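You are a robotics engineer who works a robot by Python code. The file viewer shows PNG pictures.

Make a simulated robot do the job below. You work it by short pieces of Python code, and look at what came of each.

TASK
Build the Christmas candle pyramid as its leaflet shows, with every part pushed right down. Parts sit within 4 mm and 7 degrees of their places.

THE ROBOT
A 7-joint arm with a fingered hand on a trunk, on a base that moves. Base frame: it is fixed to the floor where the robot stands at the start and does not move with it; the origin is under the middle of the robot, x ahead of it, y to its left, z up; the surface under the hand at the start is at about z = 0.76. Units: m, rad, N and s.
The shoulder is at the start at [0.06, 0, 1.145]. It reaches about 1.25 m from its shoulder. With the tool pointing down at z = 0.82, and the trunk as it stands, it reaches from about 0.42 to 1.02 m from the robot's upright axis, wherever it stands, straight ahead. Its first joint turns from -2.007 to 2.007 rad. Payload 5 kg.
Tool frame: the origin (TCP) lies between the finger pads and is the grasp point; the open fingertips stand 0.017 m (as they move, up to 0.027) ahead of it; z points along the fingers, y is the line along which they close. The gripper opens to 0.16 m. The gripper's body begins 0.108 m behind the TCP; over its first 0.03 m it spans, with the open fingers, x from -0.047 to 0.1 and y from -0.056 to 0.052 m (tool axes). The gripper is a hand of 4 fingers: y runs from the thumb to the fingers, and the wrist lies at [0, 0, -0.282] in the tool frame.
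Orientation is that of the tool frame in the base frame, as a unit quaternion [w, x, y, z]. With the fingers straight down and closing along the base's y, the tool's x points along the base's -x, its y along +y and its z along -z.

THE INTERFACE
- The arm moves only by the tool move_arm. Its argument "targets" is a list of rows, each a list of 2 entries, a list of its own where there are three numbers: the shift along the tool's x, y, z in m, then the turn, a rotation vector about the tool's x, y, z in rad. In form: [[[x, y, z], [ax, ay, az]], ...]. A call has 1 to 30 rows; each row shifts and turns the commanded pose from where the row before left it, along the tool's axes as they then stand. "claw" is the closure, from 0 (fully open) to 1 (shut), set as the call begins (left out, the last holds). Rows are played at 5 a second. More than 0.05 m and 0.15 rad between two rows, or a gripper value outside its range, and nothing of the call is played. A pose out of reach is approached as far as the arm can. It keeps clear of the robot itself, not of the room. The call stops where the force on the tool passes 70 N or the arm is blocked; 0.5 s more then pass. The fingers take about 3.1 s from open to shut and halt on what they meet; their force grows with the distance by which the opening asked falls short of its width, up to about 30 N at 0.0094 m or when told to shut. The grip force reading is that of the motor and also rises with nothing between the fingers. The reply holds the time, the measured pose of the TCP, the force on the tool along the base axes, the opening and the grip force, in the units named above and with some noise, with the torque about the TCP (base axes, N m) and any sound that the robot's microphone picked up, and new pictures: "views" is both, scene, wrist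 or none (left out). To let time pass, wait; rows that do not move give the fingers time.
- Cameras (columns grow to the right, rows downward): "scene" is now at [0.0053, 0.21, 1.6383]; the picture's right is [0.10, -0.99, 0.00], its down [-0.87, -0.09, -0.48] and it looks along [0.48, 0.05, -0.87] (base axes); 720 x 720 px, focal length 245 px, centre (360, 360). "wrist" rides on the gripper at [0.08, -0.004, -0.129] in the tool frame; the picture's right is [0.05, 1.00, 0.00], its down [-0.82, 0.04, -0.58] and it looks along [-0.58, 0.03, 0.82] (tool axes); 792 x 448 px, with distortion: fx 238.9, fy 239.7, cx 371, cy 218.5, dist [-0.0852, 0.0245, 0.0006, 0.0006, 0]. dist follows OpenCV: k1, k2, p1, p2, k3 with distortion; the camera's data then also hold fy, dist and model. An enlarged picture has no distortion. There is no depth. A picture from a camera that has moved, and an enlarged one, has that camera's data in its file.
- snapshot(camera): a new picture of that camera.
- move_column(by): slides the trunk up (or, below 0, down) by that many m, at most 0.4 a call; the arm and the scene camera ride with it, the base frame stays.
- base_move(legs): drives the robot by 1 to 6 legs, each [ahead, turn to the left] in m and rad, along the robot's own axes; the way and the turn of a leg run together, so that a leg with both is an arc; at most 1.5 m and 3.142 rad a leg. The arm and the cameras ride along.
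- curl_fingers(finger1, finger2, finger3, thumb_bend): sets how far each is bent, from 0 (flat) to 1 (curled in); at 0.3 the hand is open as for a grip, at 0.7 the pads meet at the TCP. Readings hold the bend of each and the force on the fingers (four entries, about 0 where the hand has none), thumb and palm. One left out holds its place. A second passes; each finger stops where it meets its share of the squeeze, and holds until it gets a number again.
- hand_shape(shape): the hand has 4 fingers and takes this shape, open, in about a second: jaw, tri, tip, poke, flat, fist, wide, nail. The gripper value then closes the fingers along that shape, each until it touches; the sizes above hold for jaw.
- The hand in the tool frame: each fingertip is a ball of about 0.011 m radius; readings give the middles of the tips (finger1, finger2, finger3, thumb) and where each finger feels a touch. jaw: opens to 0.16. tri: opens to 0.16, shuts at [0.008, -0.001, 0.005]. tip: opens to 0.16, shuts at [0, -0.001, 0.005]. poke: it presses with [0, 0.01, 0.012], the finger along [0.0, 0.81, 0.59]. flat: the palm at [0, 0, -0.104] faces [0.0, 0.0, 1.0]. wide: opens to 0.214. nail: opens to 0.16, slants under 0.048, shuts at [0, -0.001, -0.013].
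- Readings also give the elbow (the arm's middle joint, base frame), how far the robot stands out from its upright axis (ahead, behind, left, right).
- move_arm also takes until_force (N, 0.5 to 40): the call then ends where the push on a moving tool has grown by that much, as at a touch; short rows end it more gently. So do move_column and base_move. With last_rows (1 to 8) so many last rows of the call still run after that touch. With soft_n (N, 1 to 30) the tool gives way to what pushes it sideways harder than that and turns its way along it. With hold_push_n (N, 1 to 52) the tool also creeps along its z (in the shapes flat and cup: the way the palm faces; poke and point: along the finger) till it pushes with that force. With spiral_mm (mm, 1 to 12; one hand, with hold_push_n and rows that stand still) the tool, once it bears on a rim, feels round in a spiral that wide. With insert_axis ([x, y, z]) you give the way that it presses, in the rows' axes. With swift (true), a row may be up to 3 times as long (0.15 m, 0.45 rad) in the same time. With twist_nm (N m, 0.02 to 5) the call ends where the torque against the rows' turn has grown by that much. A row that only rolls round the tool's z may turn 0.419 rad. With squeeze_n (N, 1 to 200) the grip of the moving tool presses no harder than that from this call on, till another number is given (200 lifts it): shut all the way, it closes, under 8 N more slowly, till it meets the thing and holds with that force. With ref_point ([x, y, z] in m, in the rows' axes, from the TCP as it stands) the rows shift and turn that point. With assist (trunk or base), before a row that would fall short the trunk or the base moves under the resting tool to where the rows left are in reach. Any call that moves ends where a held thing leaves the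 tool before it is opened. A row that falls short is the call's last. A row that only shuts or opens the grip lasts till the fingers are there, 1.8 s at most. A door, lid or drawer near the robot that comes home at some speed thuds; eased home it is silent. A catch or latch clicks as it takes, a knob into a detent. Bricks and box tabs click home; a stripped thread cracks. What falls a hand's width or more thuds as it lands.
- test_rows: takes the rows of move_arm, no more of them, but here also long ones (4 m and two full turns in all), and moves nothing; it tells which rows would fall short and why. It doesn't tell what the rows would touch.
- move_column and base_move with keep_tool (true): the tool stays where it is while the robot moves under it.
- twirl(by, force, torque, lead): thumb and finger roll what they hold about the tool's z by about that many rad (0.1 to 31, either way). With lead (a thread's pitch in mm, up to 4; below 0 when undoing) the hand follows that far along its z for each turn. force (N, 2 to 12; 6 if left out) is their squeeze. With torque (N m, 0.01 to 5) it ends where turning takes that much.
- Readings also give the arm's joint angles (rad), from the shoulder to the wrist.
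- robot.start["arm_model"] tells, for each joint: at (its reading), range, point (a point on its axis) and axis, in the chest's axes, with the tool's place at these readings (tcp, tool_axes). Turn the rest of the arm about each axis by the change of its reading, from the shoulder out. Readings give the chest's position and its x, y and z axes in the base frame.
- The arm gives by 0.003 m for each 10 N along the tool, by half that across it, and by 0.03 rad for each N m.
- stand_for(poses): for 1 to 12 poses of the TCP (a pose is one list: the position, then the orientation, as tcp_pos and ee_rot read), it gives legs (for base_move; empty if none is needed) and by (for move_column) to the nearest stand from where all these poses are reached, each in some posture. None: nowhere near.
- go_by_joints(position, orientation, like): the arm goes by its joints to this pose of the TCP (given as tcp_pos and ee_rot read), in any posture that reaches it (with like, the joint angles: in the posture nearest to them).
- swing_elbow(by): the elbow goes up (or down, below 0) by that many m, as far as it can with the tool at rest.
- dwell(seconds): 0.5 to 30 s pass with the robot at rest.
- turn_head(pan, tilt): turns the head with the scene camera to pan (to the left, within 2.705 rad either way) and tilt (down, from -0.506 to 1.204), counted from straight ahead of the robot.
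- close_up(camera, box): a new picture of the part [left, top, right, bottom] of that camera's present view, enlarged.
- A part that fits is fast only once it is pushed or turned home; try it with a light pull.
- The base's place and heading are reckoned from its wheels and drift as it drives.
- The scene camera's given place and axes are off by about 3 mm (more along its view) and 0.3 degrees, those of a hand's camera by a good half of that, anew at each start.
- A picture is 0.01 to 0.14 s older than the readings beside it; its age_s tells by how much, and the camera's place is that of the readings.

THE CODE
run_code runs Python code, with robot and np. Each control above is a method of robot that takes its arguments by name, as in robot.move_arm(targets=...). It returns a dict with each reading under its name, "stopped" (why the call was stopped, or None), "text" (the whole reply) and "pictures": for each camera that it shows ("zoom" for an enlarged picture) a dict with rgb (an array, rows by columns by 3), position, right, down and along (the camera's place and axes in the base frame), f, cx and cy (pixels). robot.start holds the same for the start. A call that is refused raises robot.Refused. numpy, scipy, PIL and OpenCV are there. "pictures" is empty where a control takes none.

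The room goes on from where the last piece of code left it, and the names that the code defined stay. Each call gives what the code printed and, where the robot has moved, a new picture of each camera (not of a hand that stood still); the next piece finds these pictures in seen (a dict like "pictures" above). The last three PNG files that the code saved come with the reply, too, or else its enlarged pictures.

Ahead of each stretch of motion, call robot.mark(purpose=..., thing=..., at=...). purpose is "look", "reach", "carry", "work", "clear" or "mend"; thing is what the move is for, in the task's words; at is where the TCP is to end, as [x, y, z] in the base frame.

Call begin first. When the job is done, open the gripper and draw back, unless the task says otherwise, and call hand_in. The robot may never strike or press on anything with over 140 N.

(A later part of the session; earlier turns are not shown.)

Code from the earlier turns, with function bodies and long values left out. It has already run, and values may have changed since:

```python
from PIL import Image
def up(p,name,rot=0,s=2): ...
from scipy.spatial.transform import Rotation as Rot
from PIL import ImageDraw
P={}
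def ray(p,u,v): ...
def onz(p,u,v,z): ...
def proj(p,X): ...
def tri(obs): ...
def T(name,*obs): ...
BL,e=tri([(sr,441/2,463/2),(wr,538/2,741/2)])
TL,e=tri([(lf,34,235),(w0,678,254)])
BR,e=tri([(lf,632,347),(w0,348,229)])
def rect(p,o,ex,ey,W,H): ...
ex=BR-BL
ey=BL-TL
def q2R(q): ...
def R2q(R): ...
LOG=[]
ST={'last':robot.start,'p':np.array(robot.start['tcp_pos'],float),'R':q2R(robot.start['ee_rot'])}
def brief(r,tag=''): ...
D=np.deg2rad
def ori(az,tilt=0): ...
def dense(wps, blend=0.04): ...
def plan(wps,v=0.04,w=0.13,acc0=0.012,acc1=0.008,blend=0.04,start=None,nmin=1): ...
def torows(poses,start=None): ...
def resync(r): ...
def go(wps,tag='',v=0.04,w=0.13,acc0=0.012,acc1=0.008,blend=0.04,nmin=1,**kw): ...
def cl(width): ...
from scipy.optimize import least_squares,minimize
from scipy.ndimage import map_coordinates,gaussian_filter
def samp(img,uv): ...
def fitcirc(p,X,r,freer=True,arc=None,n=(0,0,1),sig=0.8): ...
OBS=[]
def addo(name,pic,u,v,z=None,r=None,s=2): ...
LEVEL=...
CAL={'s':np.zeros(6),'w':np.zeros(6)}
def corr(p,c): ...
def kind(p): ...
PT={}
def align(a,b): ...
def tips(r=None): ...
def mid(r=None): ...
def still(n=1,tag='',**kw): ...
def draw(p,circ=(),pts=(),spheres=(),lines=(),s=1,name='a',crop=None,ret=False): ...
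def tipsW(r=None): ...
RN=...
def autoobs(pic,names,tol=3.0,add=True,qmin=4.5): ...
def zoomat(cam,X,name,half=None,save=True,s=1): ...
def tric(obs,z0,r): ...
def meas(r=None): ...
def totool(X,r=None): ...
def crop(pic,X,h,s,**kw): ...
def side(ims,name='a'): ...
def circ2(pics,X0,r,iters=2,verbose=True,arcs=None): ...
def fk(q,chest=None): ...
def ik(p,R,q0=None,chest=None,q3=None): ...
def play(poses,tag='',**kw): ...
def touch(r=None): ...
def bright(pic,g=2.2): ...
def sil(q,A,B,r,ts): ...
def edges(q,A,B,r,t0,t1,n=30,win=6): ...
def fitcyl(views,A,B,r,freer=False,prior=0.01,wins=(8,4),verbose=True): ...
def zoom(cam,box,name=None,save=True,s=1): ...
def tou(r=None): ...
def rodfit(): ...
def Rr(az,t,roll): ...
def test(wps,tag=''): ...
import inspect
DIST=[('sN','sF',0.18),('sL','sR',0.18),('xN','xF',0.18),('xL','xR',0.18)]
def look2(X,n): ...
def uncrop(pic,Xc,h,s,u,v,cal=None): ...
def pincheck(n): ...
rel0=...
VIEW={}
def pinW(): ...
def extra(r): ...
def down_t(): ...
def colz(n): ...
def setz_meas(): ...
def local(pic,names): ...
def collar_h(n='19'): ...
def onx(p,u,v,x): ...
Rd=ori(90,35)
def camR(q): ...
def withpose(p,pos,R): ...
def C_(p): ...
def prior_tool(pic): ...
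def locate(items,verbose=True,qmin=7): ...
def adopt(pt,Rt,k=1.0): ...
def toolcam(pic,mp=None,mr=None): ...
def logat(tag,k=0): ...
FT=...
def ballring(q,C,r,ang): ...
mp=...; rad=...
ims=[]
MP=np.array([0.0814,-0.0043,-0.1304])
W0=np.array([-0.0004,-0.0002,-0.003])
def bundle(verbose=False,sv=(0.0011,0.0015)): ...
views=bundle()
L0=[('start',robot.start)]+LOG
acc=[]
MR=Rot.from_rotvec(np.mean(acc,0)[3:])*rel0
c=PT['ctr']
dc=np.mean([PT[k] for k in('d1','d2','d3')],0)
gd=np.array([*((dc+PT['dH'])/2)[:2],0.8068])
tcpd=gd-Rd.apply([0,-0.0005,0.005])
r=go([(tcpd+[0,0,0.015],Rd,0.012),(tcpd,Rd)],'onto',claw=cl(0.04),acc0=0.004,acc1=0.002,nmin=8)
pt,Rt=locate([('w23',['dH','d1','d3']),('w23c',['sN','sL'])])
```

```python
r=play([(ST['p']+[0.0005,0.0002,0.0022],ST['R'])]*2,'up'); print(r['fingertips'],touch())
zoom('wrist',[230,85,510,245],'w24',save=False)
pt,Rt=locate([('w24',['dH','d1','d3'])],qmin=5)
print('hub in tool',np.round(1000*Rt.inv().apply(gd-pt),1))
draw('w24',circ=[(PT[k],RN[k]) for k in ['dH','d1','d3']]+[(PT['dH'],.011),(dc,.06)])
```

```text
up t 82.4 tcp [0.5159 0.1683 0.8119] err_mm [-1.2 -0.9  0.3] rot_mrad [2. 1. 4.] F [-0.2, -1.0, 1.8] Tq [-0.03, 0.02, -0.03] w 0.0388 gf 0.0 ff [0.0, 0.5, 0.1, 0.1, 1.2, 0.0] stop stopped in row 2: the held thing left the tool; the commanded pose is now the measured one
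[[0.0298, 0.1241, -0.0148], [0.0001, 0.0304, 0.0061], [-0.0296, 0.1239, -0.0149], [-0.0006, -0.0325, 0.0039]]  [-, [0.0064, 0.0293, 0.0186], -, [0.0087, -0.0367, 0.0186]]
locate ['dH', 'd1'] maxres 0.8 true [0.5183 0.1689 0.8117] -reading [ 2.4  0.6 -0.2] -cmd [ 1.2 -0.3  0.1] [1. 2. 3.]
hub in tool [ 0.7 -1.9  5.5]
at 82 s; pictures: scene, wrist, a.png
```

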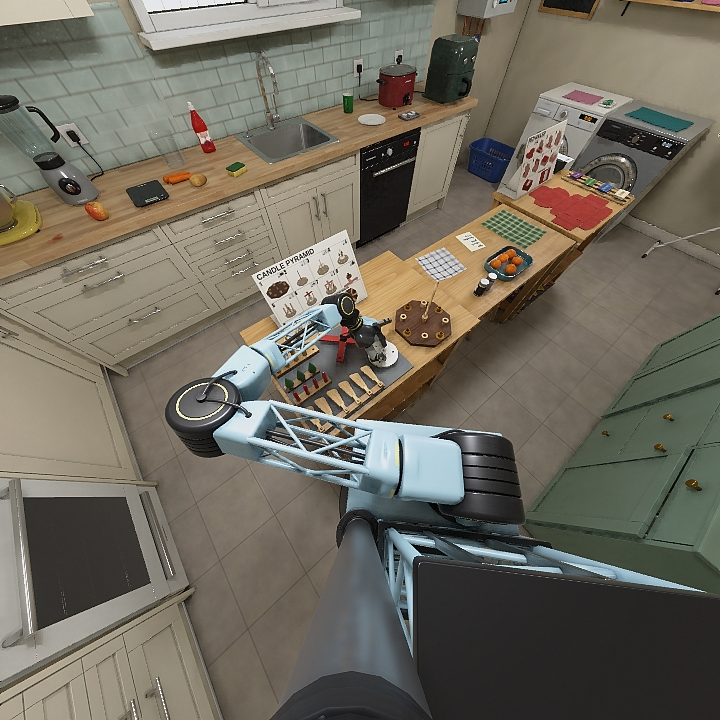

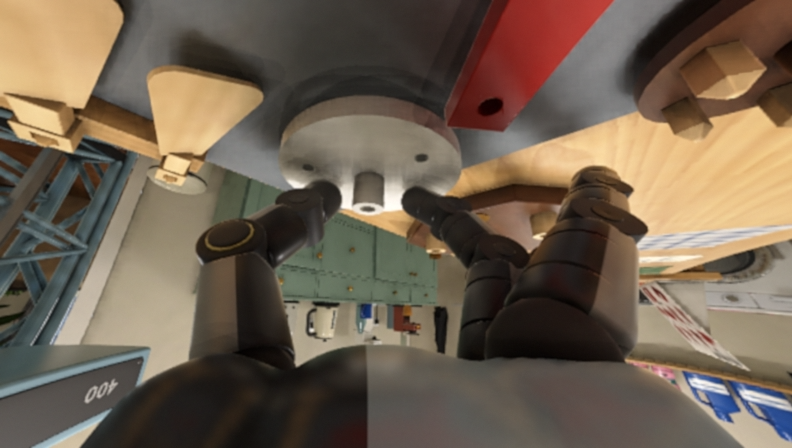

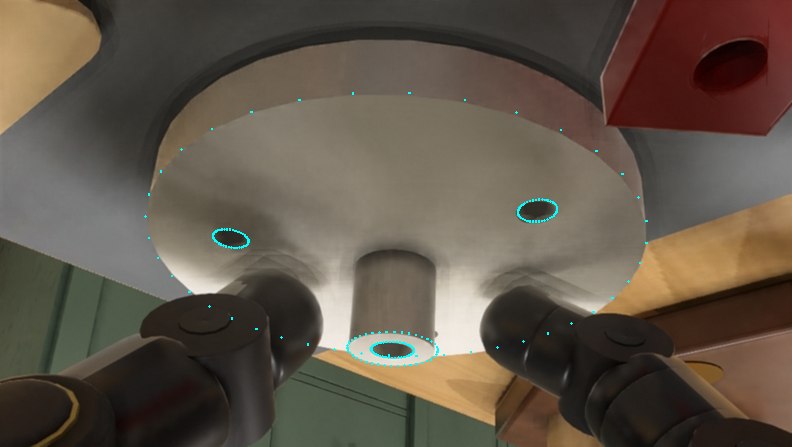

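```python
ST['p'],ST['R']=pt.copy(),Rt
pn=ST['p']+Rt.apply([0,-0.0012,0])+[0,0,0.0013]
r=play([(pn,ST['R'])]*4,'close',claw=1,squeeze_n=10); print(r['fingertips'],touch())
zoom('wrist',[230,85,510,245],'w25',save=False)
P['w25']=withpose(P['w25'],pn+Rt.apply(MP),Rt*MR)
draw('w25',circ=[(PT[k],RN[k]) for k in ['dH','d1','d3']]+[(PT['dH'],.011),(dc,.06)])
```

```text
close t 83.6 tcp [0.5154 0.1687 0.8127] err_mm [-1.7 -0.2 -0.3] rot_mrad [ 1. -1.  1.] F [0.4, 0.1, 0.6] Tq [-0.02, -0.04, -0.02] w 0.0156 gf 9.8 ff [0.0, 2.6, 0.0, 0.0, 2.7, 0.1] stop None
[[0.0298, 0.1241, -0.0148], [-0.0001, 0.0187, 0.0069], [-0.0296, 0.1239, -0.0149], [0.001, -0.0219, 0.0043]]  [-, [0.0005, 0.0104, 0.0064], -, [0.0012, -0.0119, 0.0045]]
at 84 s; pictures: scene, wrist, a.png
```

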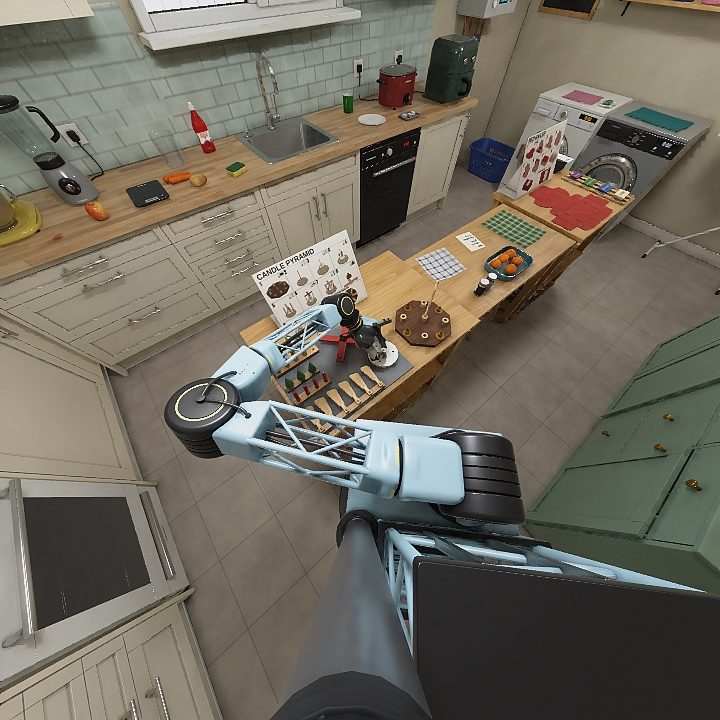

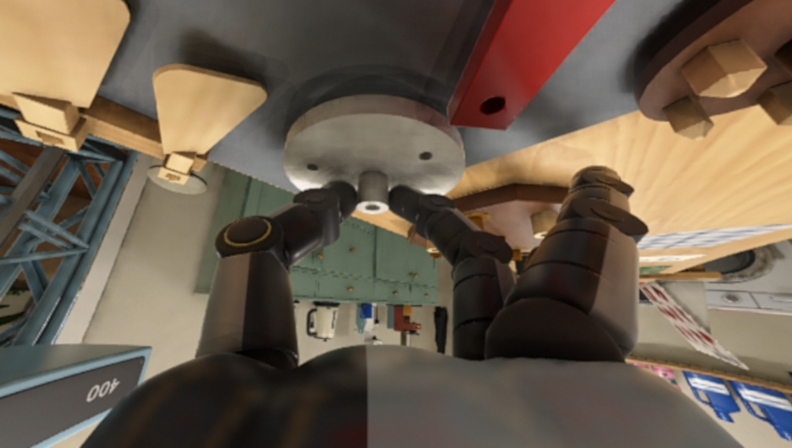

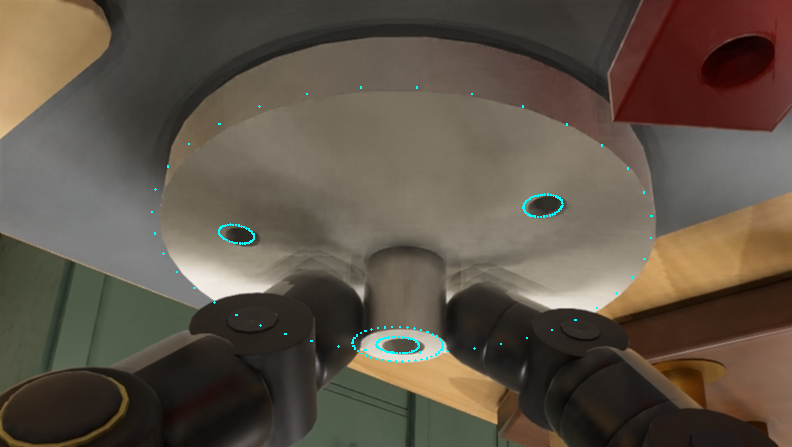

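```python
hub_t=np.array([0.0006,-0.0008,0.0052])
tg=np.array([c[0],c[1],1.06])-Rd.apply(hub_t)
robot.mark(purpose='carry',thing='disc',at=[float(tg[0]),float(tg[1]),0.85])
p0=ST['p'].copy()
r=still(1,'firm'); print(r['fingertips'],touch())
if r['finger forces'][1]>4:
    r=go([(p0+[0,0,0.05],ST['R'],0.02),([0.535,0.15,1.08],Rd,0.08),(tg+[0,0,0.025],Rd,0.02),(tg,Rd)],'carry',v=0.035,acc0=0.003,acc1=0.004); print(r['fingertips'],touch(),r['joint angles'],r['elbow'])
    zoom('wrist',[230,85,510,245],'w26',save=False); zoom('wrist',[230,0,510,160],'w26b',save=False); zoomat('scene',c+[0,0,0.17],'s26',save=False)
    side([draw('w26',ret=True,crop=(100,0,700,447)),draw('s26',ret=True,s=1.3,crop=(250,150,750,700))])
```

```text
firm t 84.4 tcp [0.5155 0.1686 0.8125] err_mm [-1.6 -0.3 -0.5] rot_mrad [ 1. -1.  1.] F [0.3, 0.2, 0.3] Tq [-0.02, -0.02, 0.02] w 0.0161 gf 10.0 ff [0.0, 9.0, 0.0, 0.0, 9.9, 0.1] stop None
[[0.0298, 0.105, -0.0008], [0.0002, 0.018, 0.0053], [-0.0295, 0.1061, -0.0018], [-0.0001, -0.021, 0.0045]]  [-, [0.0018, 0.0094, 0.0048], -, [0.0011, -0.012, 0.0041]]
carry t 89.6 tcp [0.702  0.0021 1.0652] err_mm [ 0.3 -1.1  0.6] rot_mrad [2. 1. 4.] F [-0.1, 0.1, -0.7] Tq [0.04, -0.03, -0.01] w 0.0162 gf 9.9 ff [0.0, 8.6, 0.1, 0.0, 9.6, 0.0] stop None
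[[0.0296, 0.1007, 0.0031], [0.0002, 0.018, 0.0053], [-0.0308, 0.0997, 0.0028], [0.0001, -0.0202, 0.0041]]  [-, [0.0016, 0.0101, 0.0037], -, [0.0006, -0.0108, 0.0036]] [-1.112, 1.34, -1.672, 1.763, -2.307, -1.253, 2.534] [0.3137, 0.4138, 1.2624]
at 90 s; pictures: scene, wrist, a.png
```

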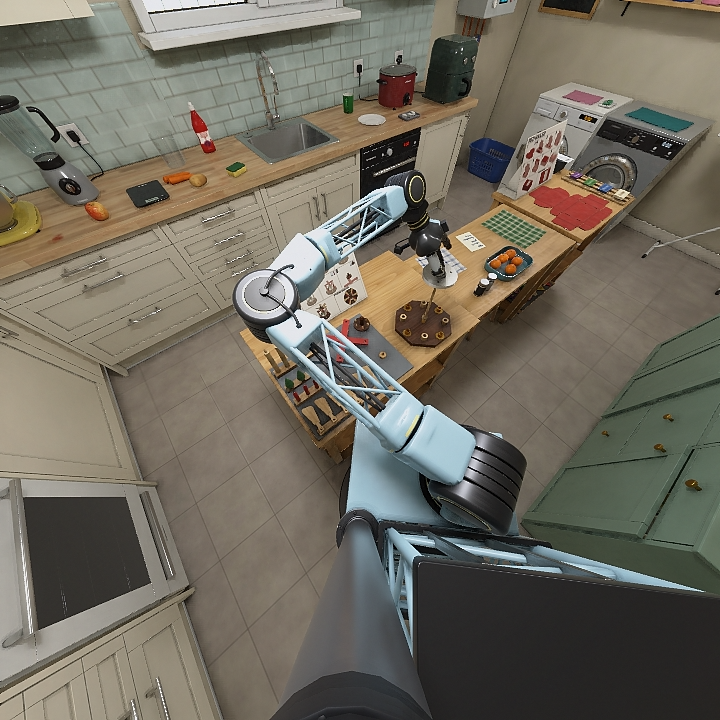

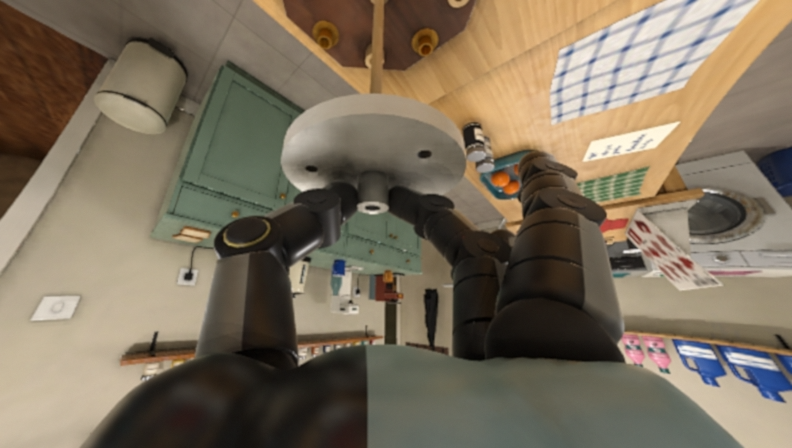

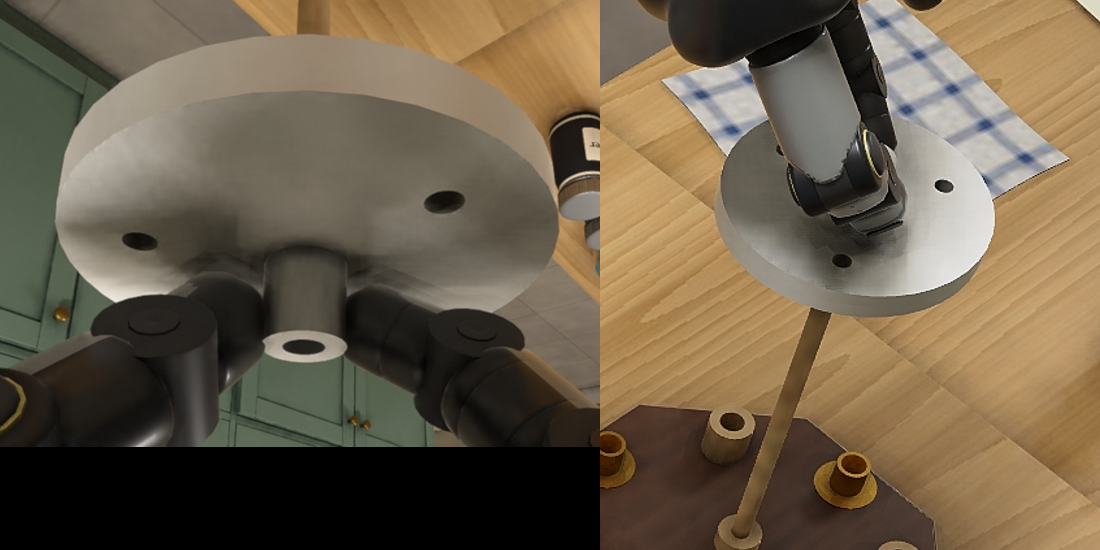

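```python
def ring(C,r,a0=0,a1=360,n=24):
    th=D(np.linspace(a0,a1,n,endpoint=(a1-a0)<360)); return np.array(C)+r*np.c_[np.cos(th),np.sin(th),0*th], np.c_[-np.sin(th),np.cos(th),0*th]
def seg(A,B,n=8,m=0.1):
    A=np.array(A,float);B=np.array(B,float);t=np.linspace(m,1-m,n); return A+np.outer(t,B-A),np.tile((B-A)/np.linalg.norm(B-A),(n,1))
def fitmodel(views,p0,R0,sp=0.002,sr=0.03,wins=(10,5,3),verbose=True,gmin=4):
    """views: [(camera dict,[(points,tangents)...])] in the part's frame"""
    x=np.zeros(6)
    def tr(x,X): return p0+x[:3]+(Rot.from_rotvec(x[3:])*R0).apply(X)
    V=[(q,np.vstack([m[0] for m in M]),np.vstack([m[1] for m in M]),gaussian_filter(q['rgb'].astype(float),(.8,.8,0))) for q,M in views]
    for win in wins:
        E=[]
        for q,X,Tn,img in V:
            H,W=img.shape[:2]; uv=proj(q,tr(x,X)); t=proj(q,tr(x,X+Tn*1e-4))-uv; t/=np.linalg.norm(t,axis=1)[:,None]; nr=np.c_[-t[:,1],t[:,0]]
            w=max(2.0,win*min(1,q['f']/np.linalg.norm(p0-q['position'])/4000)); ss=np.arange(-w,w+.01,.25); keep=[];tg=[]
            for i in range(len(X)):
                if not(w+2<uv[i,0]<W-w-2 and w+2<uv[i,1]<H-w-2): continue
                g=gaussian_filter(np.linalg.norm(np.gradient(samp(img,uv[i]+np.outer(ss,nr[i])),axis=0),axis=1)*4,1.5); j=np.argmax(g*(1-0.3*(ss/w)**2))
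                if 0<j<len(ss)-1 and g[j]>gmin: keep.append(i);tg.append(uv[i]+nr[i]*ss[j])
            if len(keep)>1: E.append((q,X[keep],nr[keep],np.array(tg)))
        def f(x): return np.concatenate([((proj(q,tr(x,X))-tg)*nr).sum(1)/0.5 for q,X,nr,tg in E]+[x[:3]/sp,x[3:]/sr])
        s=least_squares(f,x,x_scale=1e-3,loss='cauchy');x=s.x
    if verbose: print('fit n',[len(e[1]) for e in E],'of',[len(v[1]) for v in V],'med px',round(np.median(np.abs(s.fun[:-6]))*.5,2))
    return p0+x[:3],Rot.from_rotvec(x[3:])*R0
def mpts(M,p,R): return list(p+R.apply(np.vstack([m[0] for m in M])))
def dots(pic,M,p,R,s=1,crop=None):
    q=C_(pic); im=Image.fromarray(q['rgb']).resize((int(q['rgb'].shape[1]*s),int(q['rgb'].shape[0]*s)),Image.BICUBIC); d=ImageDraw.Draw(im)
    for u,v in proj(q,np.array(mpts(M,p,R)))*s: d.ellipse([u-1,v-1,u+.5,v+.5],fill=(0,255,255))
    if crop is not None:
        if len(crop)==2: u,v=proj(q,np.array(crop[0]))*s;h=crop[1];crop=(int(u-h),int(v-h),int(u+h),int(v+h))
        im=im.crop(crop)
    return im
def fixs(pic,names): q,ds=local(pic,names); P[pic]=dict(q,fixed=True); return ds
dh=[PT[k]-dc for k in('d1','d2','d3')]; print([np.linalg.norm(v) for v in dh])
print(fixs('s26',['sN','sL','sF','sR','cFR','cFL']))
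zoom('wrist',[290,0,470,100],'w26c',save=False)
pt,Rt=locate([('w26c',['sR','cNR','cFR','sF','sN']),('w26',[]),('w26b',[])],qmin=6)
Mw=[ring(dh[0],.0041),ring(dh[2],.0041),ring([0,0,.022],.0052),ring([0,0,0],.06,0,180,30),ring([0,0,.022],.0105,200,340,12)]
Ms=[ring(dh[1],.0041),ring(dh[2],.0041),ring([0,0,0],.06,100,330,40)]
pd0=pt+Rt.apply(hub_t)-[0,0,0.0165]
pd,Rdisc=fitmodel([(P['w26'],Mw),(P['s26'],Ms)],pd0,Rot.identity()); print('both',pd-c,np.rad2deg(Rdisc.as_rotvec()))
a,b=fitmodel([(P['w26'],Mw)],pd,Rdisc); print('wrist',a-c,np.rad2deg(b.as_rotvec()))
A,B,_=fitcyl([('s26',0.05,0.7),('w26c',0.1,0.7)],c+[0,0,.0124],c+[0,0,.208],0.004965,prior=0.002); print('shaft',A-c,B-c)
side([dots('w26',Mw+[ring([0,0,-.012],.06,0,180)],pd,Rdisc,crop=(100,0,700,447)),dots('s26',Ms+[ring([0,0,-.012],.06,100,250)],pd,Rdisc,s=1.5,crop=(pd,220))])
```

```text
[np.float64(0.04100266513429048), np.float64(0.04101158790720237), np.float64(0.04101380752651192)]
[[0.2, 0.2], [0.1, 0.2], [0.1, 0.3], [0.2, 0.2], [0.1, 0.2], [0.2, 0.2]]
locate [] maxres None true [0.7016 0.0029 1.0651] -reading [-0.4  0.8 -0.1] -cmd [-0.1 -0.3  0.5] [1. 1. 5.]
fit n [113, 67] of [114, 88] med px 0.36
both [0.0012 0.0005 0.2418] [1.0105 0.5018 3.1479]
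fit n [113] of [114] med px 0.19
wrist [0.0012 0.0003 0.2417] [0.8211 0.5269 3.0898]
cyl n [60, 56] med res 0.23 dia 9.93
shaft [ 0.0013 -0.0005  0.0124] [ 0.0013 -0.0006  0.208 ]
at 90 s; pictures: a.png
```

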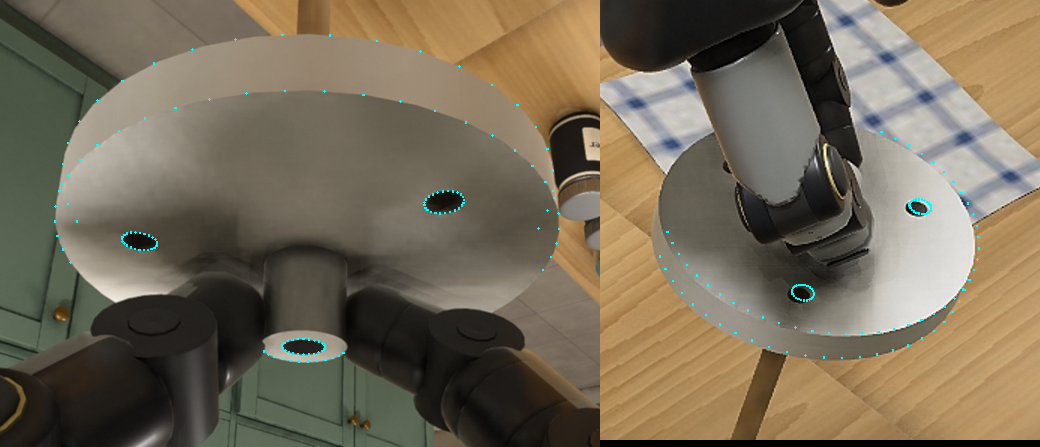

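```python
a2,b2=fitmodel([(P['s26'],Ms)],a-[0.0013,0,0],b,sp=0.0015,sr=0.005); print(a2-c)
disc_t=Rt.inv().apply(a-pt); discR_t=Rt.inv()*b
off=np.array([0.0,a2[1]-c[1],0])
Rn=b.inv()*ST['R']
# keep the disc's centre where wanted while turning
pc=ST['p']+ST['R'].apply(disc_t)-off
def dpose(dz): return (pc+[0,0,-dz]-Rn.apply(disc_t),Rn)
poses=[(dpose(0.003)[0]*0.5+0.5*(ST['p']-[0,0,.003]),ST['R']*Rot.from_rotvec((ST['R'].inv()*Rn).as_rotvec()*.5))]+[dpose(z) for z in [0.008,0.013,0.017]+list(np.arange(0.0195,0.0501,0.0022))]
r=play(poses,'thread',until_force=2); print(r['fingertips'],touch())
zoom('wrist',[230,85,510,245],'w27',save=False); zoomat('scene',c+[0,0,0.15],'s27',save=False); fixs('s27',['sN','sL','sF','sR','cFR','cFL'])
side([draw('w27',ret=True,crop=(100,0,700,447)),draw('s27',ret=True,s=1.3,crop=(250,200,750,650))])
```

```text
fit n [87] of [88] med px 0.03
[0.0005 0.002  0.2411]
thread t 93.6 tcp [ 0.7007 -0.0006  1.0168] err_mm [-0.9 -2.1  0.3] rot_mrad [ 2. -3.  0.] F [-0.3, -0.1, -0.7] Tq [0.03, -0.02, -0.01] w 0.0162 gf 9.9 ff [0.0, 8.8, 0.1, 0.0, 9.7, 0.0] stop None
[[0.0296, 0.1007, 0.0031], [0.0002, 0.018, 0.0053], [-0.0308, 0.0997, 0.0028], [0.0001, -0.0202, 0.0041]]  [-, [0.0019, 0.0096, 0.0047], -, [0.001, -0.0114, 0.0046]]
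at 94 s; pictures: scene, wrist, a.png
```

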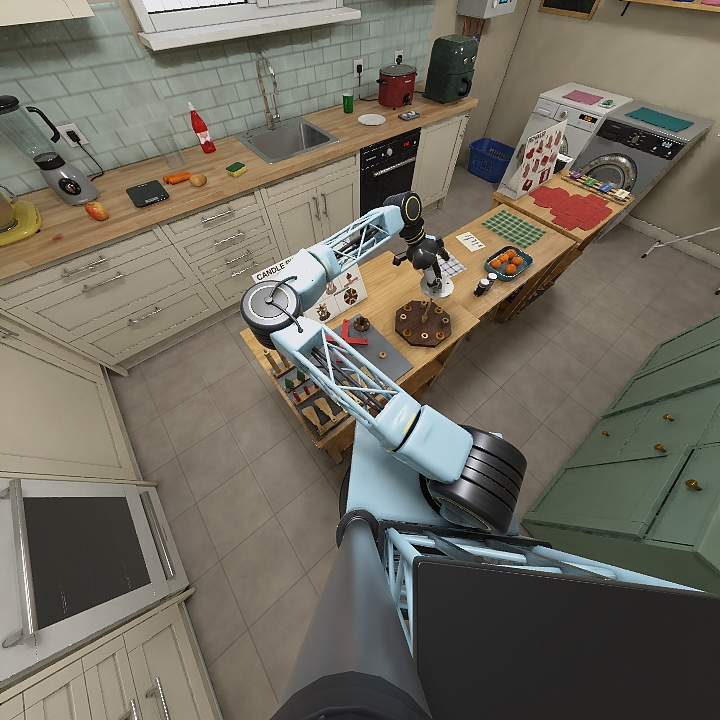

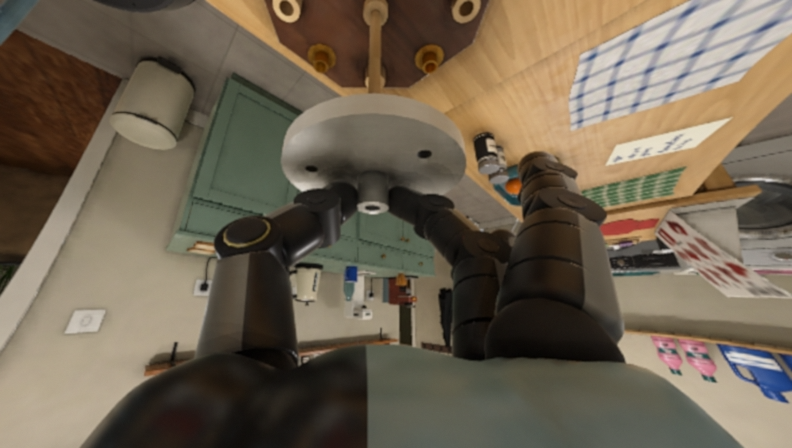

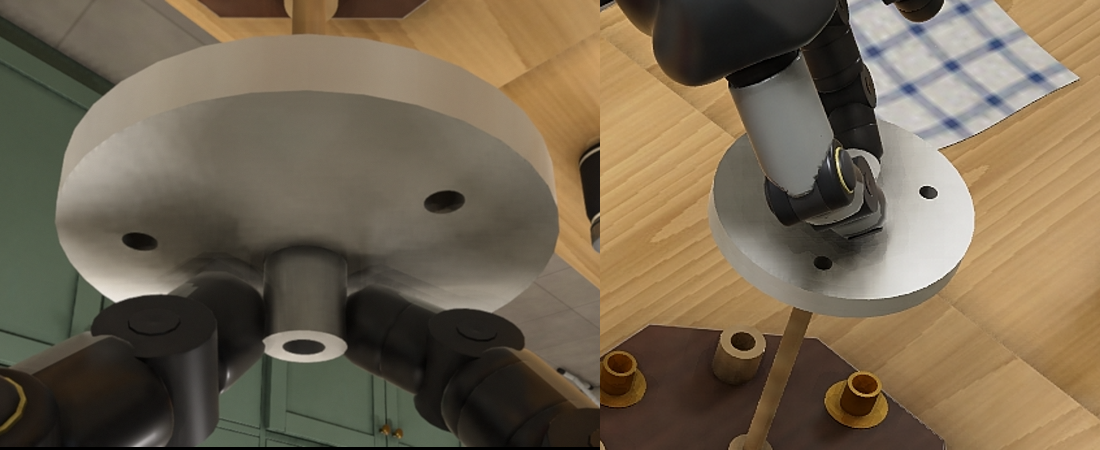

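```python
zs=list(np.linspace(0.056,0.206,19))+[0.209,0.212,0.214,0.2155,0.217,0.218,0.219,0.220,0.221]
r=play([dpose(z) for z in zs],'slide',until_force=4); print(r['fingertips'],touch(),r['elbow'],extra(r)); print('descended',pc[2]-(ST['p']+ST['R'].apply(disc_t))[2])
zoom('wrist',[230,85,510,245],'w28',save=False); zoomat('scene',c+[0,0,0.09],'s28',save=False); print(fixs('s28',['sN','sR','cNL','cNR']))
side([draw('w28',ret=True,crop=(100,0,700,447)),draw('s28',ret=True,s=1.0,crop=(100,100,600,650))])
```

```text
slide t 97.2 tcp [ 0.7    -0.0016  0.9472] err_mm [-1.6 -3.1  0. ] rot_mrad [ 2. -3.  0.] F [-0.6, -2.8, -1.2] Tq [0.0, 0.02, -0.04] w 0.0156 gf 10.0 ff [0.0, 6.9, 0.1, 0.0, 6.6, 0.0] stop stopped in row 10: the force on the tool changed by as much as was asked; the commanded pose now lies on the row's line, as far along as the tool got
[[0.0296, 0.1007, 0.0031], [0.0005, 0.0139, 0.0052], [-0.0308, 0.0997, 0.0028], [0.0005, -0.019, 0.0027]]  [-, [0.0029, 0.0068, 0.0031], -, [0.0033, -0.0095, 0.0006]] [0.3229, 0.4212, 1.1931] []
descended 0.11736953703130826
[[-0.3, 0.2], [-0.3, 0.2], [-0.3, 0.3]]
at 97 s; pictures: scene, wrist, a.png
```

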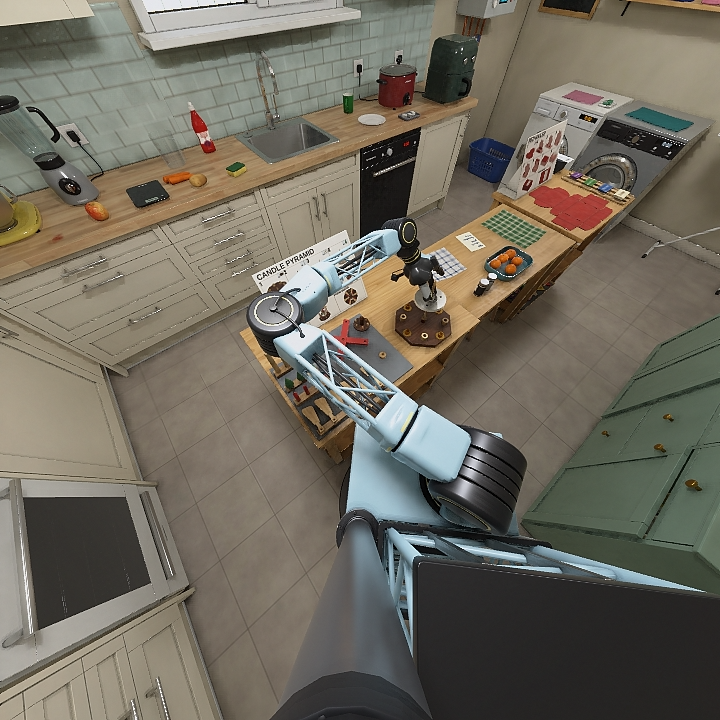

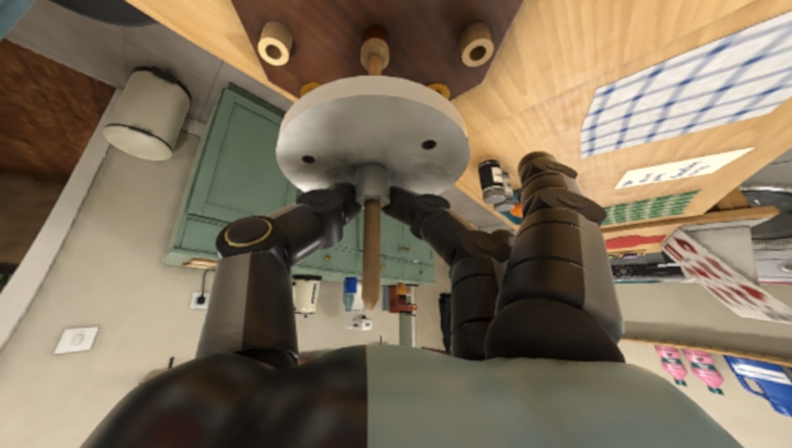

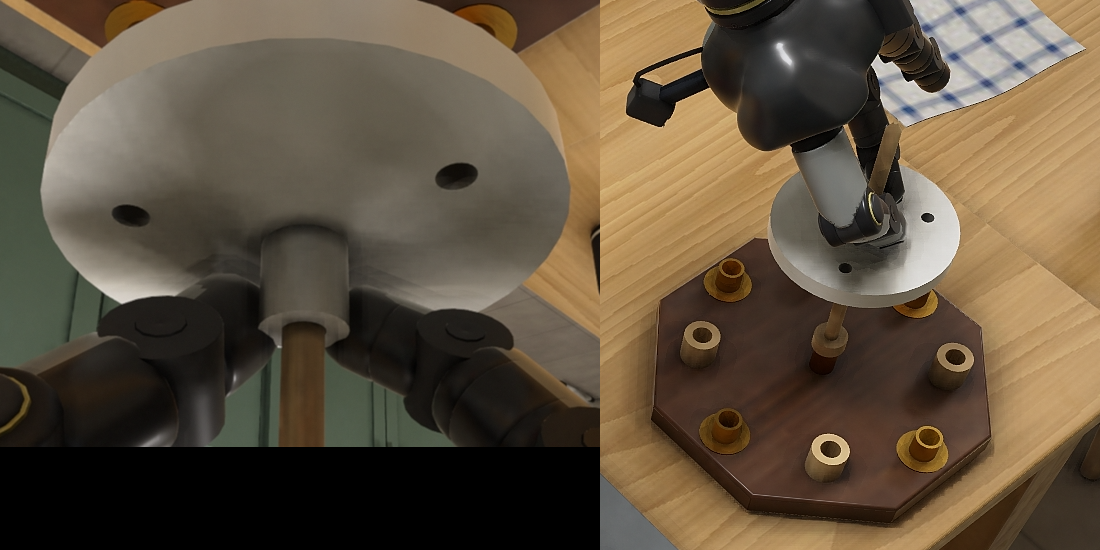

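```python
zoom('wrist',[230,0,510,160],'w28b',save=False); zoom('wrist',[230,170,510,330],'w28c',save=False)
pt,Rt=locate([('w28b',['sN','sF']),('w28',[]),('w28c',[])],qmin=6)
pd0=pt+Rt.apply(disc_t)+[0,0.006,-0.002]
pd,Rdisc=fitmodel([(P['w28b'],Mw),(P['w28'],Mw)],pd0,Rot.identity(),sp=0.005,wins=(25,15,8,4,3)); print('disc',pd-c,np.rad2deg(Rdisc.as_rotvec()),'moved in hand (base axes)',pd-(pt+Rt.apply(disc_t)))
a2,b2=fitmodel([(P['s28'],Ms)],pd,Rdisc,sp=0.002,sr=0.01); print('scene',a2-c)
A,B,_=fitcyl([('s28',0.03,0.2),('s28',0.78,0.95),('w28c',0.75,0.92)],c+[0,0,.0124],c+[0,0.002,.208],0.004965,prior=0.003); print('shaft',A-c,B-c)
print('tips mid',pt+Rt.apply((tips()[0]+tips()[1])/2)-c)
side([dots('w28b',Mw+[ring(PT['sN']-pd,.007),ring(PT['sF']-pd,.007)],pd,Rdisc),dots('s28',Ms,pd,Rdisc,s=1.5,crop=(pd,200))])
```

```text
locate ['sN', 'sF'] maxres 0.3 true [0.7004 0.0002 0.9474] -reading [0.4 1.8 0.2] -cmd [-1.2 -1.3  0.2] [ 2. -4. -0.]
fit n [59, 98] of [114, 114] med px 0.25
disc [-0.0001  0.0052  0.1234] [-2.3059  0.4041 -3.6163] moved in hand (base axes) [-0.0003  0.0078 -0.0006]
fit n [88] of [88] med px 0.03
scene [0.001  0.0051 0.1228]
cyl n [54, 22, 60] med res 0.28 dia 9.93
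shaft [-0.0007  0.0015  0.0124] [0.0001 0.0046 0.208 ]
tips mid [-0.0031 -0.0022  0.1407]
at 97 s; pictures: a.png
```

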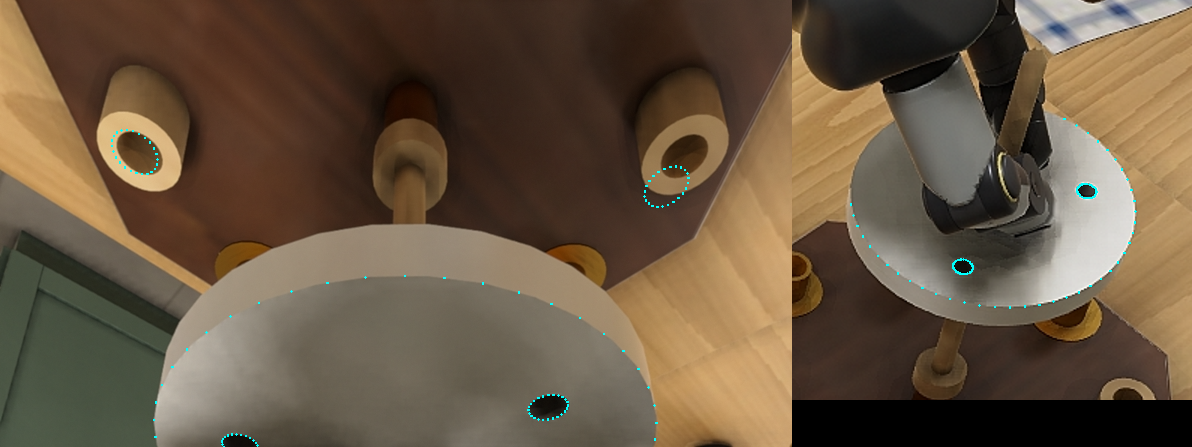

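```python
p0=ST['p'].copy()
zs=list(np.linspace(0.004,0.088,13))+[0.091,0.0935,0.0955,0.097,0.098,0.099,0.1,0.101,0.102]
r=play([(p0+[0.0004,-0.0042*min(z/0.09,1),-z],ST['R']) for z in zs],'slide',until_force=5,squeeze_n=6); print(r['fingertips'],touch(),r['elbow'],extra(r)); print('descended',p0[2]-ST['p'][2])
zoom('wrist',[230,85,510,245],'w29',save=False); zoomat('scene',c+[0,0,0.09],'s29',save=False); print(fixs('s29',['sN','sR','cNL','cNR']))
side([draw('w29',ret=True,crop=(100,0,700,447)),draw('s29',ret=True,s=1.0,crop=(100,150,600,650))])
```

```text
slide t 103.3 tcp [ 0.7016 -0.0039  0.848 ] err_mm [-0.4 -1.2  0. ] rot_mrad [ 2. -3.  0.] F [-0.9, -2.0, 2.0] Tq [0.0, 0.0, 0.0] w 0.0144 gf 6.4 ff [0.0, 4.0, 0.0, 0.1, 4.4, 0.1] stop stopped in row 22: the force on the tool changed by as much as was asked; the commanded pose now lies on the row's line, as far along as the tool got
[[0.0304, 0.0943, 0.0043], [-0.0002, 0.015, 0.0055], [-0.0308, 0.0997, 0.0028], [0.0005, -0.019, 0.0027]]  [-, [0.0031, 0.0074, 0.0031], -, [0.0027, -0.0077, 0.0016]] [0.3303, 0.4211, 1.1344] []
descended 0.09920000000000007
[[-2.4, -1.0], [-2.4, -0.9], [-2.5, -0.9]]
at 103 s; pictures: scene, wrist, a.png
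```

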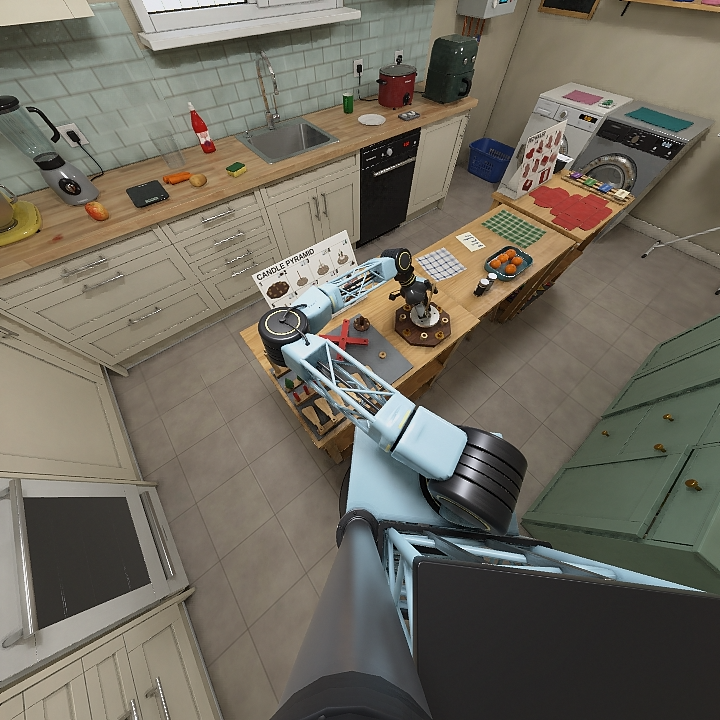

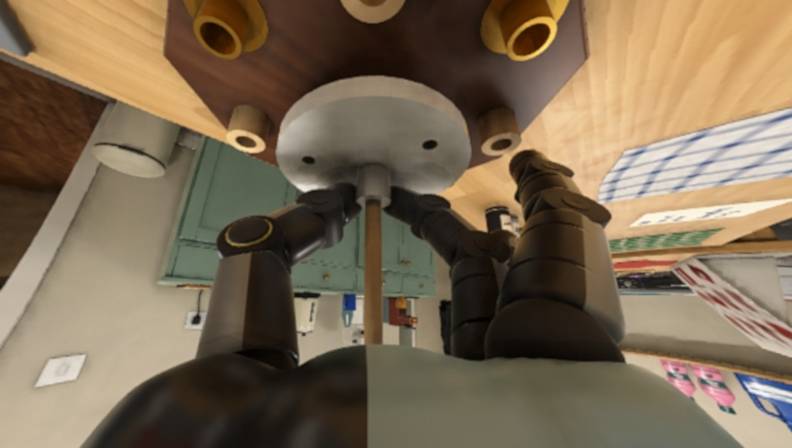

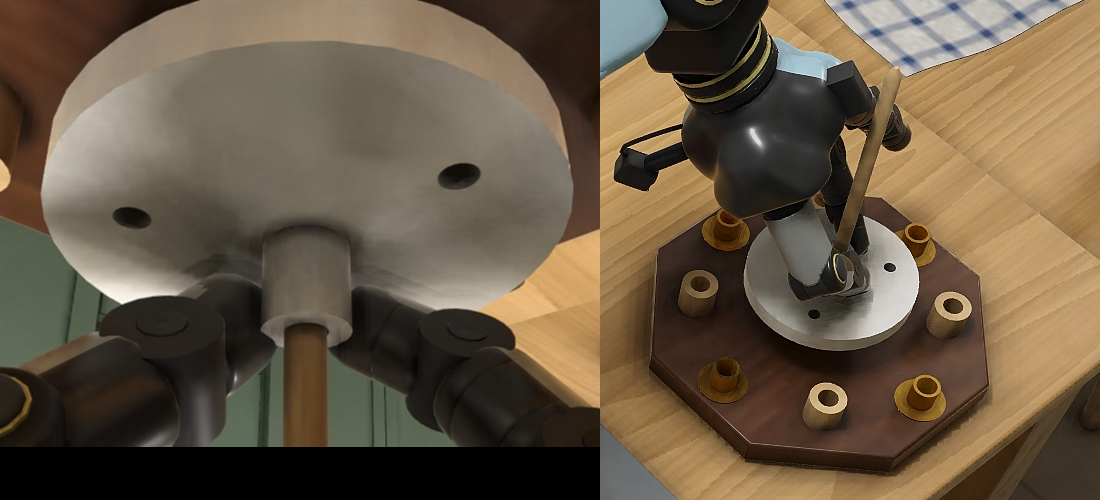

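```python
sr=C_('s_rack'); w2=C_('w2_rack'); t1=PT['t1']
def hz(q,u,v,X):
    o,d=ray(q,u,v); t=np.linalg.lstsq(np.c_[d,[0,0,-1]],np.array([X[0],X[1],0])-o,rcond=None)[0]; return t[1]
TR=[onz(sr,u/2,v/2,t1[2]) for u,v in [(657,692),(515,784),(368,879)]]; print('trees',TR)
CA=[onz(sr,u/2,v/2,0.7873) for u,v in [(850,912),(744,985),(635,1061),(524,1139)]]; print('candles',CA)
print('wick z',[round(hz(sr,u/2,v/2,X),4) for (u,v),X in zip([(818,806),(704,885),(587,963),(466,1046)],CA)])
ims=[]
ims.append(draw('s_rack',s=5,circ=[([*t1[:2],z],r_) for z,r_ in[(0.795,.0185),(0.812,.0145),(0.829,.0105)]],ret=True,crop=(1530,1680,1930,2120)))
for nm in ('w7b','w11c','w13c'):
    print(nm,proj(C_(nm),t1))
ims.append(draw('w2_rack',s=4,circ=[([*t1[:2],z],r_) for z,r_ in[(0.795,.0185),(0.812,.0145),(0.829,.0105)]],ret=True,crop=(700,220,1100,660)))
lf_=C_('w_leaf'); ims.append(Image.fromarray(rect(lf_,TL+0.38*ex+0.78*ey,0.1*ex,0.143*ey,440,440)))
side(ims)
```

```text
trees [array([0.4112, 0.433 , 0.8544]), array([0.3763, 0.4688, 0.8544]), array([0.3414, 0.5046, 0.8544])]
candles [array([0.3742, 0.3756, 0.7873]), array([0.3462, 0.4043, 0.7873]), array([0.318 , 0.4329, 0.7873]), array([0.2898, 0.4613, 0.7873])]
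wick z [np.float64(0.8635), np.float64(0.8623), np.float64(0.8634), np.float64(0.8634)]
w7b [-64.8475 -42.3055]
w11c [-103.3252   17.0558]
w13c [-82.6657   5.8279]
at 103 s; pictures: a.png
```

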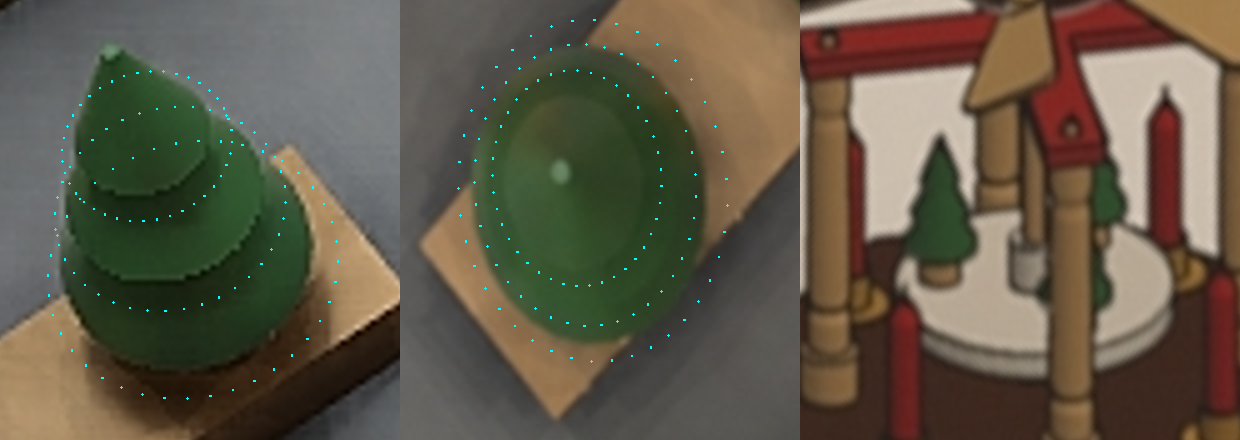

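```python
def _int(w,W,V): return np.array([np.interp(w,W,np.array(V)[:,k]) for k in range(2)])/1000
def handspheres(w,shape='tip',spare=None):
    S=[]
    def cap(A,B,r0,r1):
        n=int(np.linalg.norm(np.array(A)-B)/0.006)+2
        for t in np.linspace(0,1,n): S.append([*(np.array(A)*(1-t)+np.array(B)*t),r0*(1-t)+r1*t])
    def finger(x,base,mid,dist,tip,r,nw):
        q=[np.array([x,*v]) for v in(base,mid,dist,tip)]
        cap(q[0],q[1],r+.003,r+.003);cap(q[1],q[2],r+.003,r+.002);cap(q[2],q[3],r+.001,r)
        a=(q[3]-q[2])/np.linalg.norm(q[3]-q[2]); o=np.array([0,a[2],-a[1]])*np.sign(base[0])
        for dx in(-nw,nw): S.append([*(q[3]+a*r*0.8+o*r*0.85+[dx,0,0]),0.002])
    W=[0.006,0.033,0.054,0.1,0.16]
    fm=_int(w,W,[(45,-51),(50,-53),(54,-55),(56,-56),(58,-57)]);fd=_int(w,W,[(28,-15),(38,-15),(49,-16),(62,-17),(75,-20)]);ft=_int(w,W,[(12,5),(26,6),(36,6),(60,6),(91,6)])
    finger(0,(.033,-.111),fm,fd,ft,.0102,.005)
    finger(0,(-.033,-.107),_int(w,W,[(-51,-49),(-60,-53),(-66,-56),(-68,-57),(-66,-57)]),_int(w,W,[(-30,-19),(-38,-19),(-49,-19),(-66,-20),(-82,-20)]),_int(w,W,[(-15,4),(-29,4),(-39,4),(-62,4),(-93,4)]),.0125,.007)
    for x in(.03,-.03):
        if shape=='jaw' or (shape=='tri' and x>0): finger(x,(.033,-.111),fm,fd,ft,.0102,.005)
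        else:
            if spare in(None,'open'): finger(x,(.033,-.111),(.073,-.065),(.101,-.033),(.123,-.014),.0102,.005)
            if spare in(None,'shut'): finger(x,(.033,-.111),(.063,-.06),(.083,-.023),(.100,.003),.0102,.005)
    for x in np.linspace(-.038,.038,6):
        for y in np.linspace(-.045,.045,7):
            for z in(-.116,-.135,-.155): S.append([x,y,z,.013])
    cap([.05,-.004,-.14],[.088,-.004,-.135],.014,.02);cap([0,0,-.18],[0,0,-.23],.045,.055);S.append([0,0,-.282,.08])
    return np.array(S)
OB={}
def cyl(C,r,z0,z1): return ('c',np.array(C[:2],float),r,z0,z1)
def box(C,az,hx,hy,z0,z1): return ('b',np.array(C[:2],float),D(az),hx,hy,z0,z1)
def sdf(o,X):
    if o[0]=='p': return (X-o[1])@o[2]
    d=X[:,:2]-o[1]; dz=np.maximum(o[-2]-X[:,2],X[:,2]-o[-1])
    if o[0]=='c': q=np.c_[np.hypot(*d.T)-o[2],dz]
    else: cs,sn=np.cos(o[2]),np.sin(o[2]); q=np.c_[np.abs(d@[cs,sn])-o[3],np.abs(d@[-sn,cs])-o[4],dz]
    return np.linalg.norm(np.maximum(q,0),axis=1)+np.minimum(q.max(1),0)
def clear(p,R,S,skip=(),obs=None):
    X=p+R.apply(S[:,:3]); best=(1,None)
    for k,L in (obs or OB).items():
        if k in skip: continue
        for o in L:
            d=(sdf(o,X)-S[:,3]).min()
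            if d<best[0]: best=(d,k)
    return best
AZ=44.5; un=np.array([np.cos(D(AZ)),np.sin(D(AZ)),0]); uu=np.array([-un[1],un[0],0]); MZ=0.7664
def tree_ob(X,zt): return [cyl(X,.016,zt-.058,zt-.05),cyl(X,.013,zt-.05,zt-.033),cyl(X,.009,zt-.033,zt-.014),cyl(X,.005,zt-.014,zt)]
def col_ob(X,zs): return [cyl(X,.0095,zs-.15,zs),cyl(X,.004,zs,zs+.0183)]
def cand_ob(X,zt): return [cyl(X,.007,zt-.08,zt-.005),cyl(X,.002,zt-.01,zt)]
OB['mat']=[('p',np.array([0,0,MZ]),np.array([0,0,1.]))]
KS=[PT['k%ds'%i] for i in(1,2,3,4)]
for i in range(4): OB['col%d'%i]=col_ob(KS[i],.9362); OB['cand%d'%i]=cand_ob(CA[i],.8634)
for i in range(3): OB['tree%d'%i]=tree_ob(TR[i],.8544)
OB['racks']=[box(KS[1],AZ,.016,.1,MZ,.79),box(TR[1],AZ,.014,.072,MZ,.781),box((CA[1]+CA[2])/2,AZ,.015,.077,MZ,.7873),cyl(dc,.016,MZ,.792)]
OB['cross']=[box(PT['xC'],-.5,.103,.013,.78,.8002),box(PT['xC'],-.5,.013,.103,.78,.8002)]
sl=C_('s_blade'); BS=[onz(sl,u/2,v/2,0.794) for u,v in [(437,1127),(589,1011),(737,899),(877,792),(1014,687),(1145,587)]]; print(BS,onz(sl,255/2,868/2,.787)-BS[0])
for i in range(6): OB['blade%d'%i]=[box(BS[i]+un*.015,AZ,.024,.009,MZ,.795),box(BS[i]+un*.08,AZ,.045,.02,MZ,.799)]
hubC,e=tri([(sr,1281/2,145/2),(C_('w_mid'),803/2,789/2)]); print(hubC,e)
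OB['hub']=[cyl(hubC,.036,MZ,.797),cyl(hubC,.032,MZ,.81),cyl(hubC,.009,MZ,hubC[2])]
nl=np.cross(ex,ey);nl/=np.linalg.norm(nl);nl*=np.sign(nl[2]); OB['leaflet']=[box((BL+BR)/2+un*(.01+.0145*k*1.0),AZ,.01,.22,MZ,MZ+.026*(k+1)) for k in range(11)]
def base_obs():
    OB['base']=[cyl(c,.13,MZ,.779)]+[cyl(PT[k],.0135,MZ,.8031) for k in('sN','sF','sL','sR')]+[cyl(PT[k],.01,MZ,.7991) for k in('cNL','cNR','cFL','cFR')]
    OB['shaft']=[cyl(c,.007,MZ,1.012)]; OB['disc']=[cyl(c,.06,.8155,.8275),cyl(c,.0105,.82,.8495)]
base_obs()
GT=np.array([0,-0.0007,0.005])
def scan(g,w,skip,azs,tilts,up=(0,0.02,0.05,0.09),spare=None,shape='tip',gt=GT):
    S=handspheres(w,shape,spare); out={}
    for t in tilts:
        for az in azs:
            R=ori(az,t); p=np.array(g)-R.apply(gt); out[az,t]=min((clear(p+[0,0,h],R,S,skip) for h in up),key=lambda v:v[0])
    return out
def top(out,n=8): return ' '.join(f'{k}:{v[0]*1000:.0f}{v[1]}' for k,v in sorted(out.items(),key=lambda kv:-kv[1][0])[:n])
for gz,w in[(.811,.034),(.828,.028)]:
    for i in range(3):
        print(gz,i,top(scan([*TR[i][:2],gz],w,['tree%d'%k for k in range(i+1)],range(0,360,10),(0,15,25,35)),12))
```

```text
[array([0.1937, 0.3592, 0.794 ]), array([0.231 , 0.3213, 0.794 ]), array([0.2684, 0.2829, 0.794 ]), array([0.3055, 0.2453, 0.794 ]), array([0.3432, 0.2072, 0.794 ]), array([0.3805, 0.1693, 0.794 ])] [ 0.0716  0.069  -0.007 ]
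[0.6575 0.2673 0.8318] [np.float64(0.2), np.float64(0.2)]
0.811 0 (10, 0):2col1 (330, 0):-2col1 (0, 0):-3cand0 (340, 0):-4cand0 (330, 15):-4blade3 (260, 0):-5cand2 (280, 0):-6cand1 (320, 15):-7col0 (20, 0):-7col0 (290, 25):-7blade2 (340, 25):-7cand0 (230, 15):-8tree2
0.811 1 (200, 0):-4col3 (270, 0):-5cand2 (260, 15):-5cand3 (280, 15):-5cand3 (240, 0):-7tree2 (230, 15):-7tree2 (350, 0):-7cand1 (330, 0):-7cand2 (10, 0):-7cand0 (270, 15):-7cand2 (210, 0):-8tree2 (320, 15):-8cand2
0.811 2 (220, 0):16racks (210, 15):14racks (220, 15):14racks (230, 15):14racks (240, 15):14racks (210, 0):14col3 (230, 35):14racks (220, 25):14racks (230, 25):14racks (240, 25):14racks (230, 0):14col2 (250, 15):12cand3
0.828 0 (10, 0):6col1 (0, 0):5cand0 (310, 35):2cand0 (340, 0):1col1 (330, 0):-0col1 (20, 0):-0col0 (330, 15):-0col0 (310, 25):-0cand1 (350, 0):-1cand0 (300, 25):-1cand1 (340, 15):-1col0 (300, 35):-1cand0
0.828 1 (270, 0):3cand2 (320, 15):-1cand0 (270, 25):-1cand2 (240, 0):-1tree2 (270, 15):-1cand2 (280, 0):-1cand2 (300, 35):-1cand1 (270, 35):-2cand2 (210, 0):-2tree2 (350, 0):-2cand1 (230, 15):-2tree2 (310, 25):-2col1
0.828 2 (220, 15):31racks (230, 15):31racks (240, 15):31racks (230, 25):31racks (220, 25):25cand2 (210, 15):25cand2 (240, 25):24cand3 (230, 35):23cand1 (250, 15):22cand3 (220, 0):20col3 (240, 35):18cand3 (220, 35):17cand2
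at 103 s; pictures: none, as the robot has not moved
```

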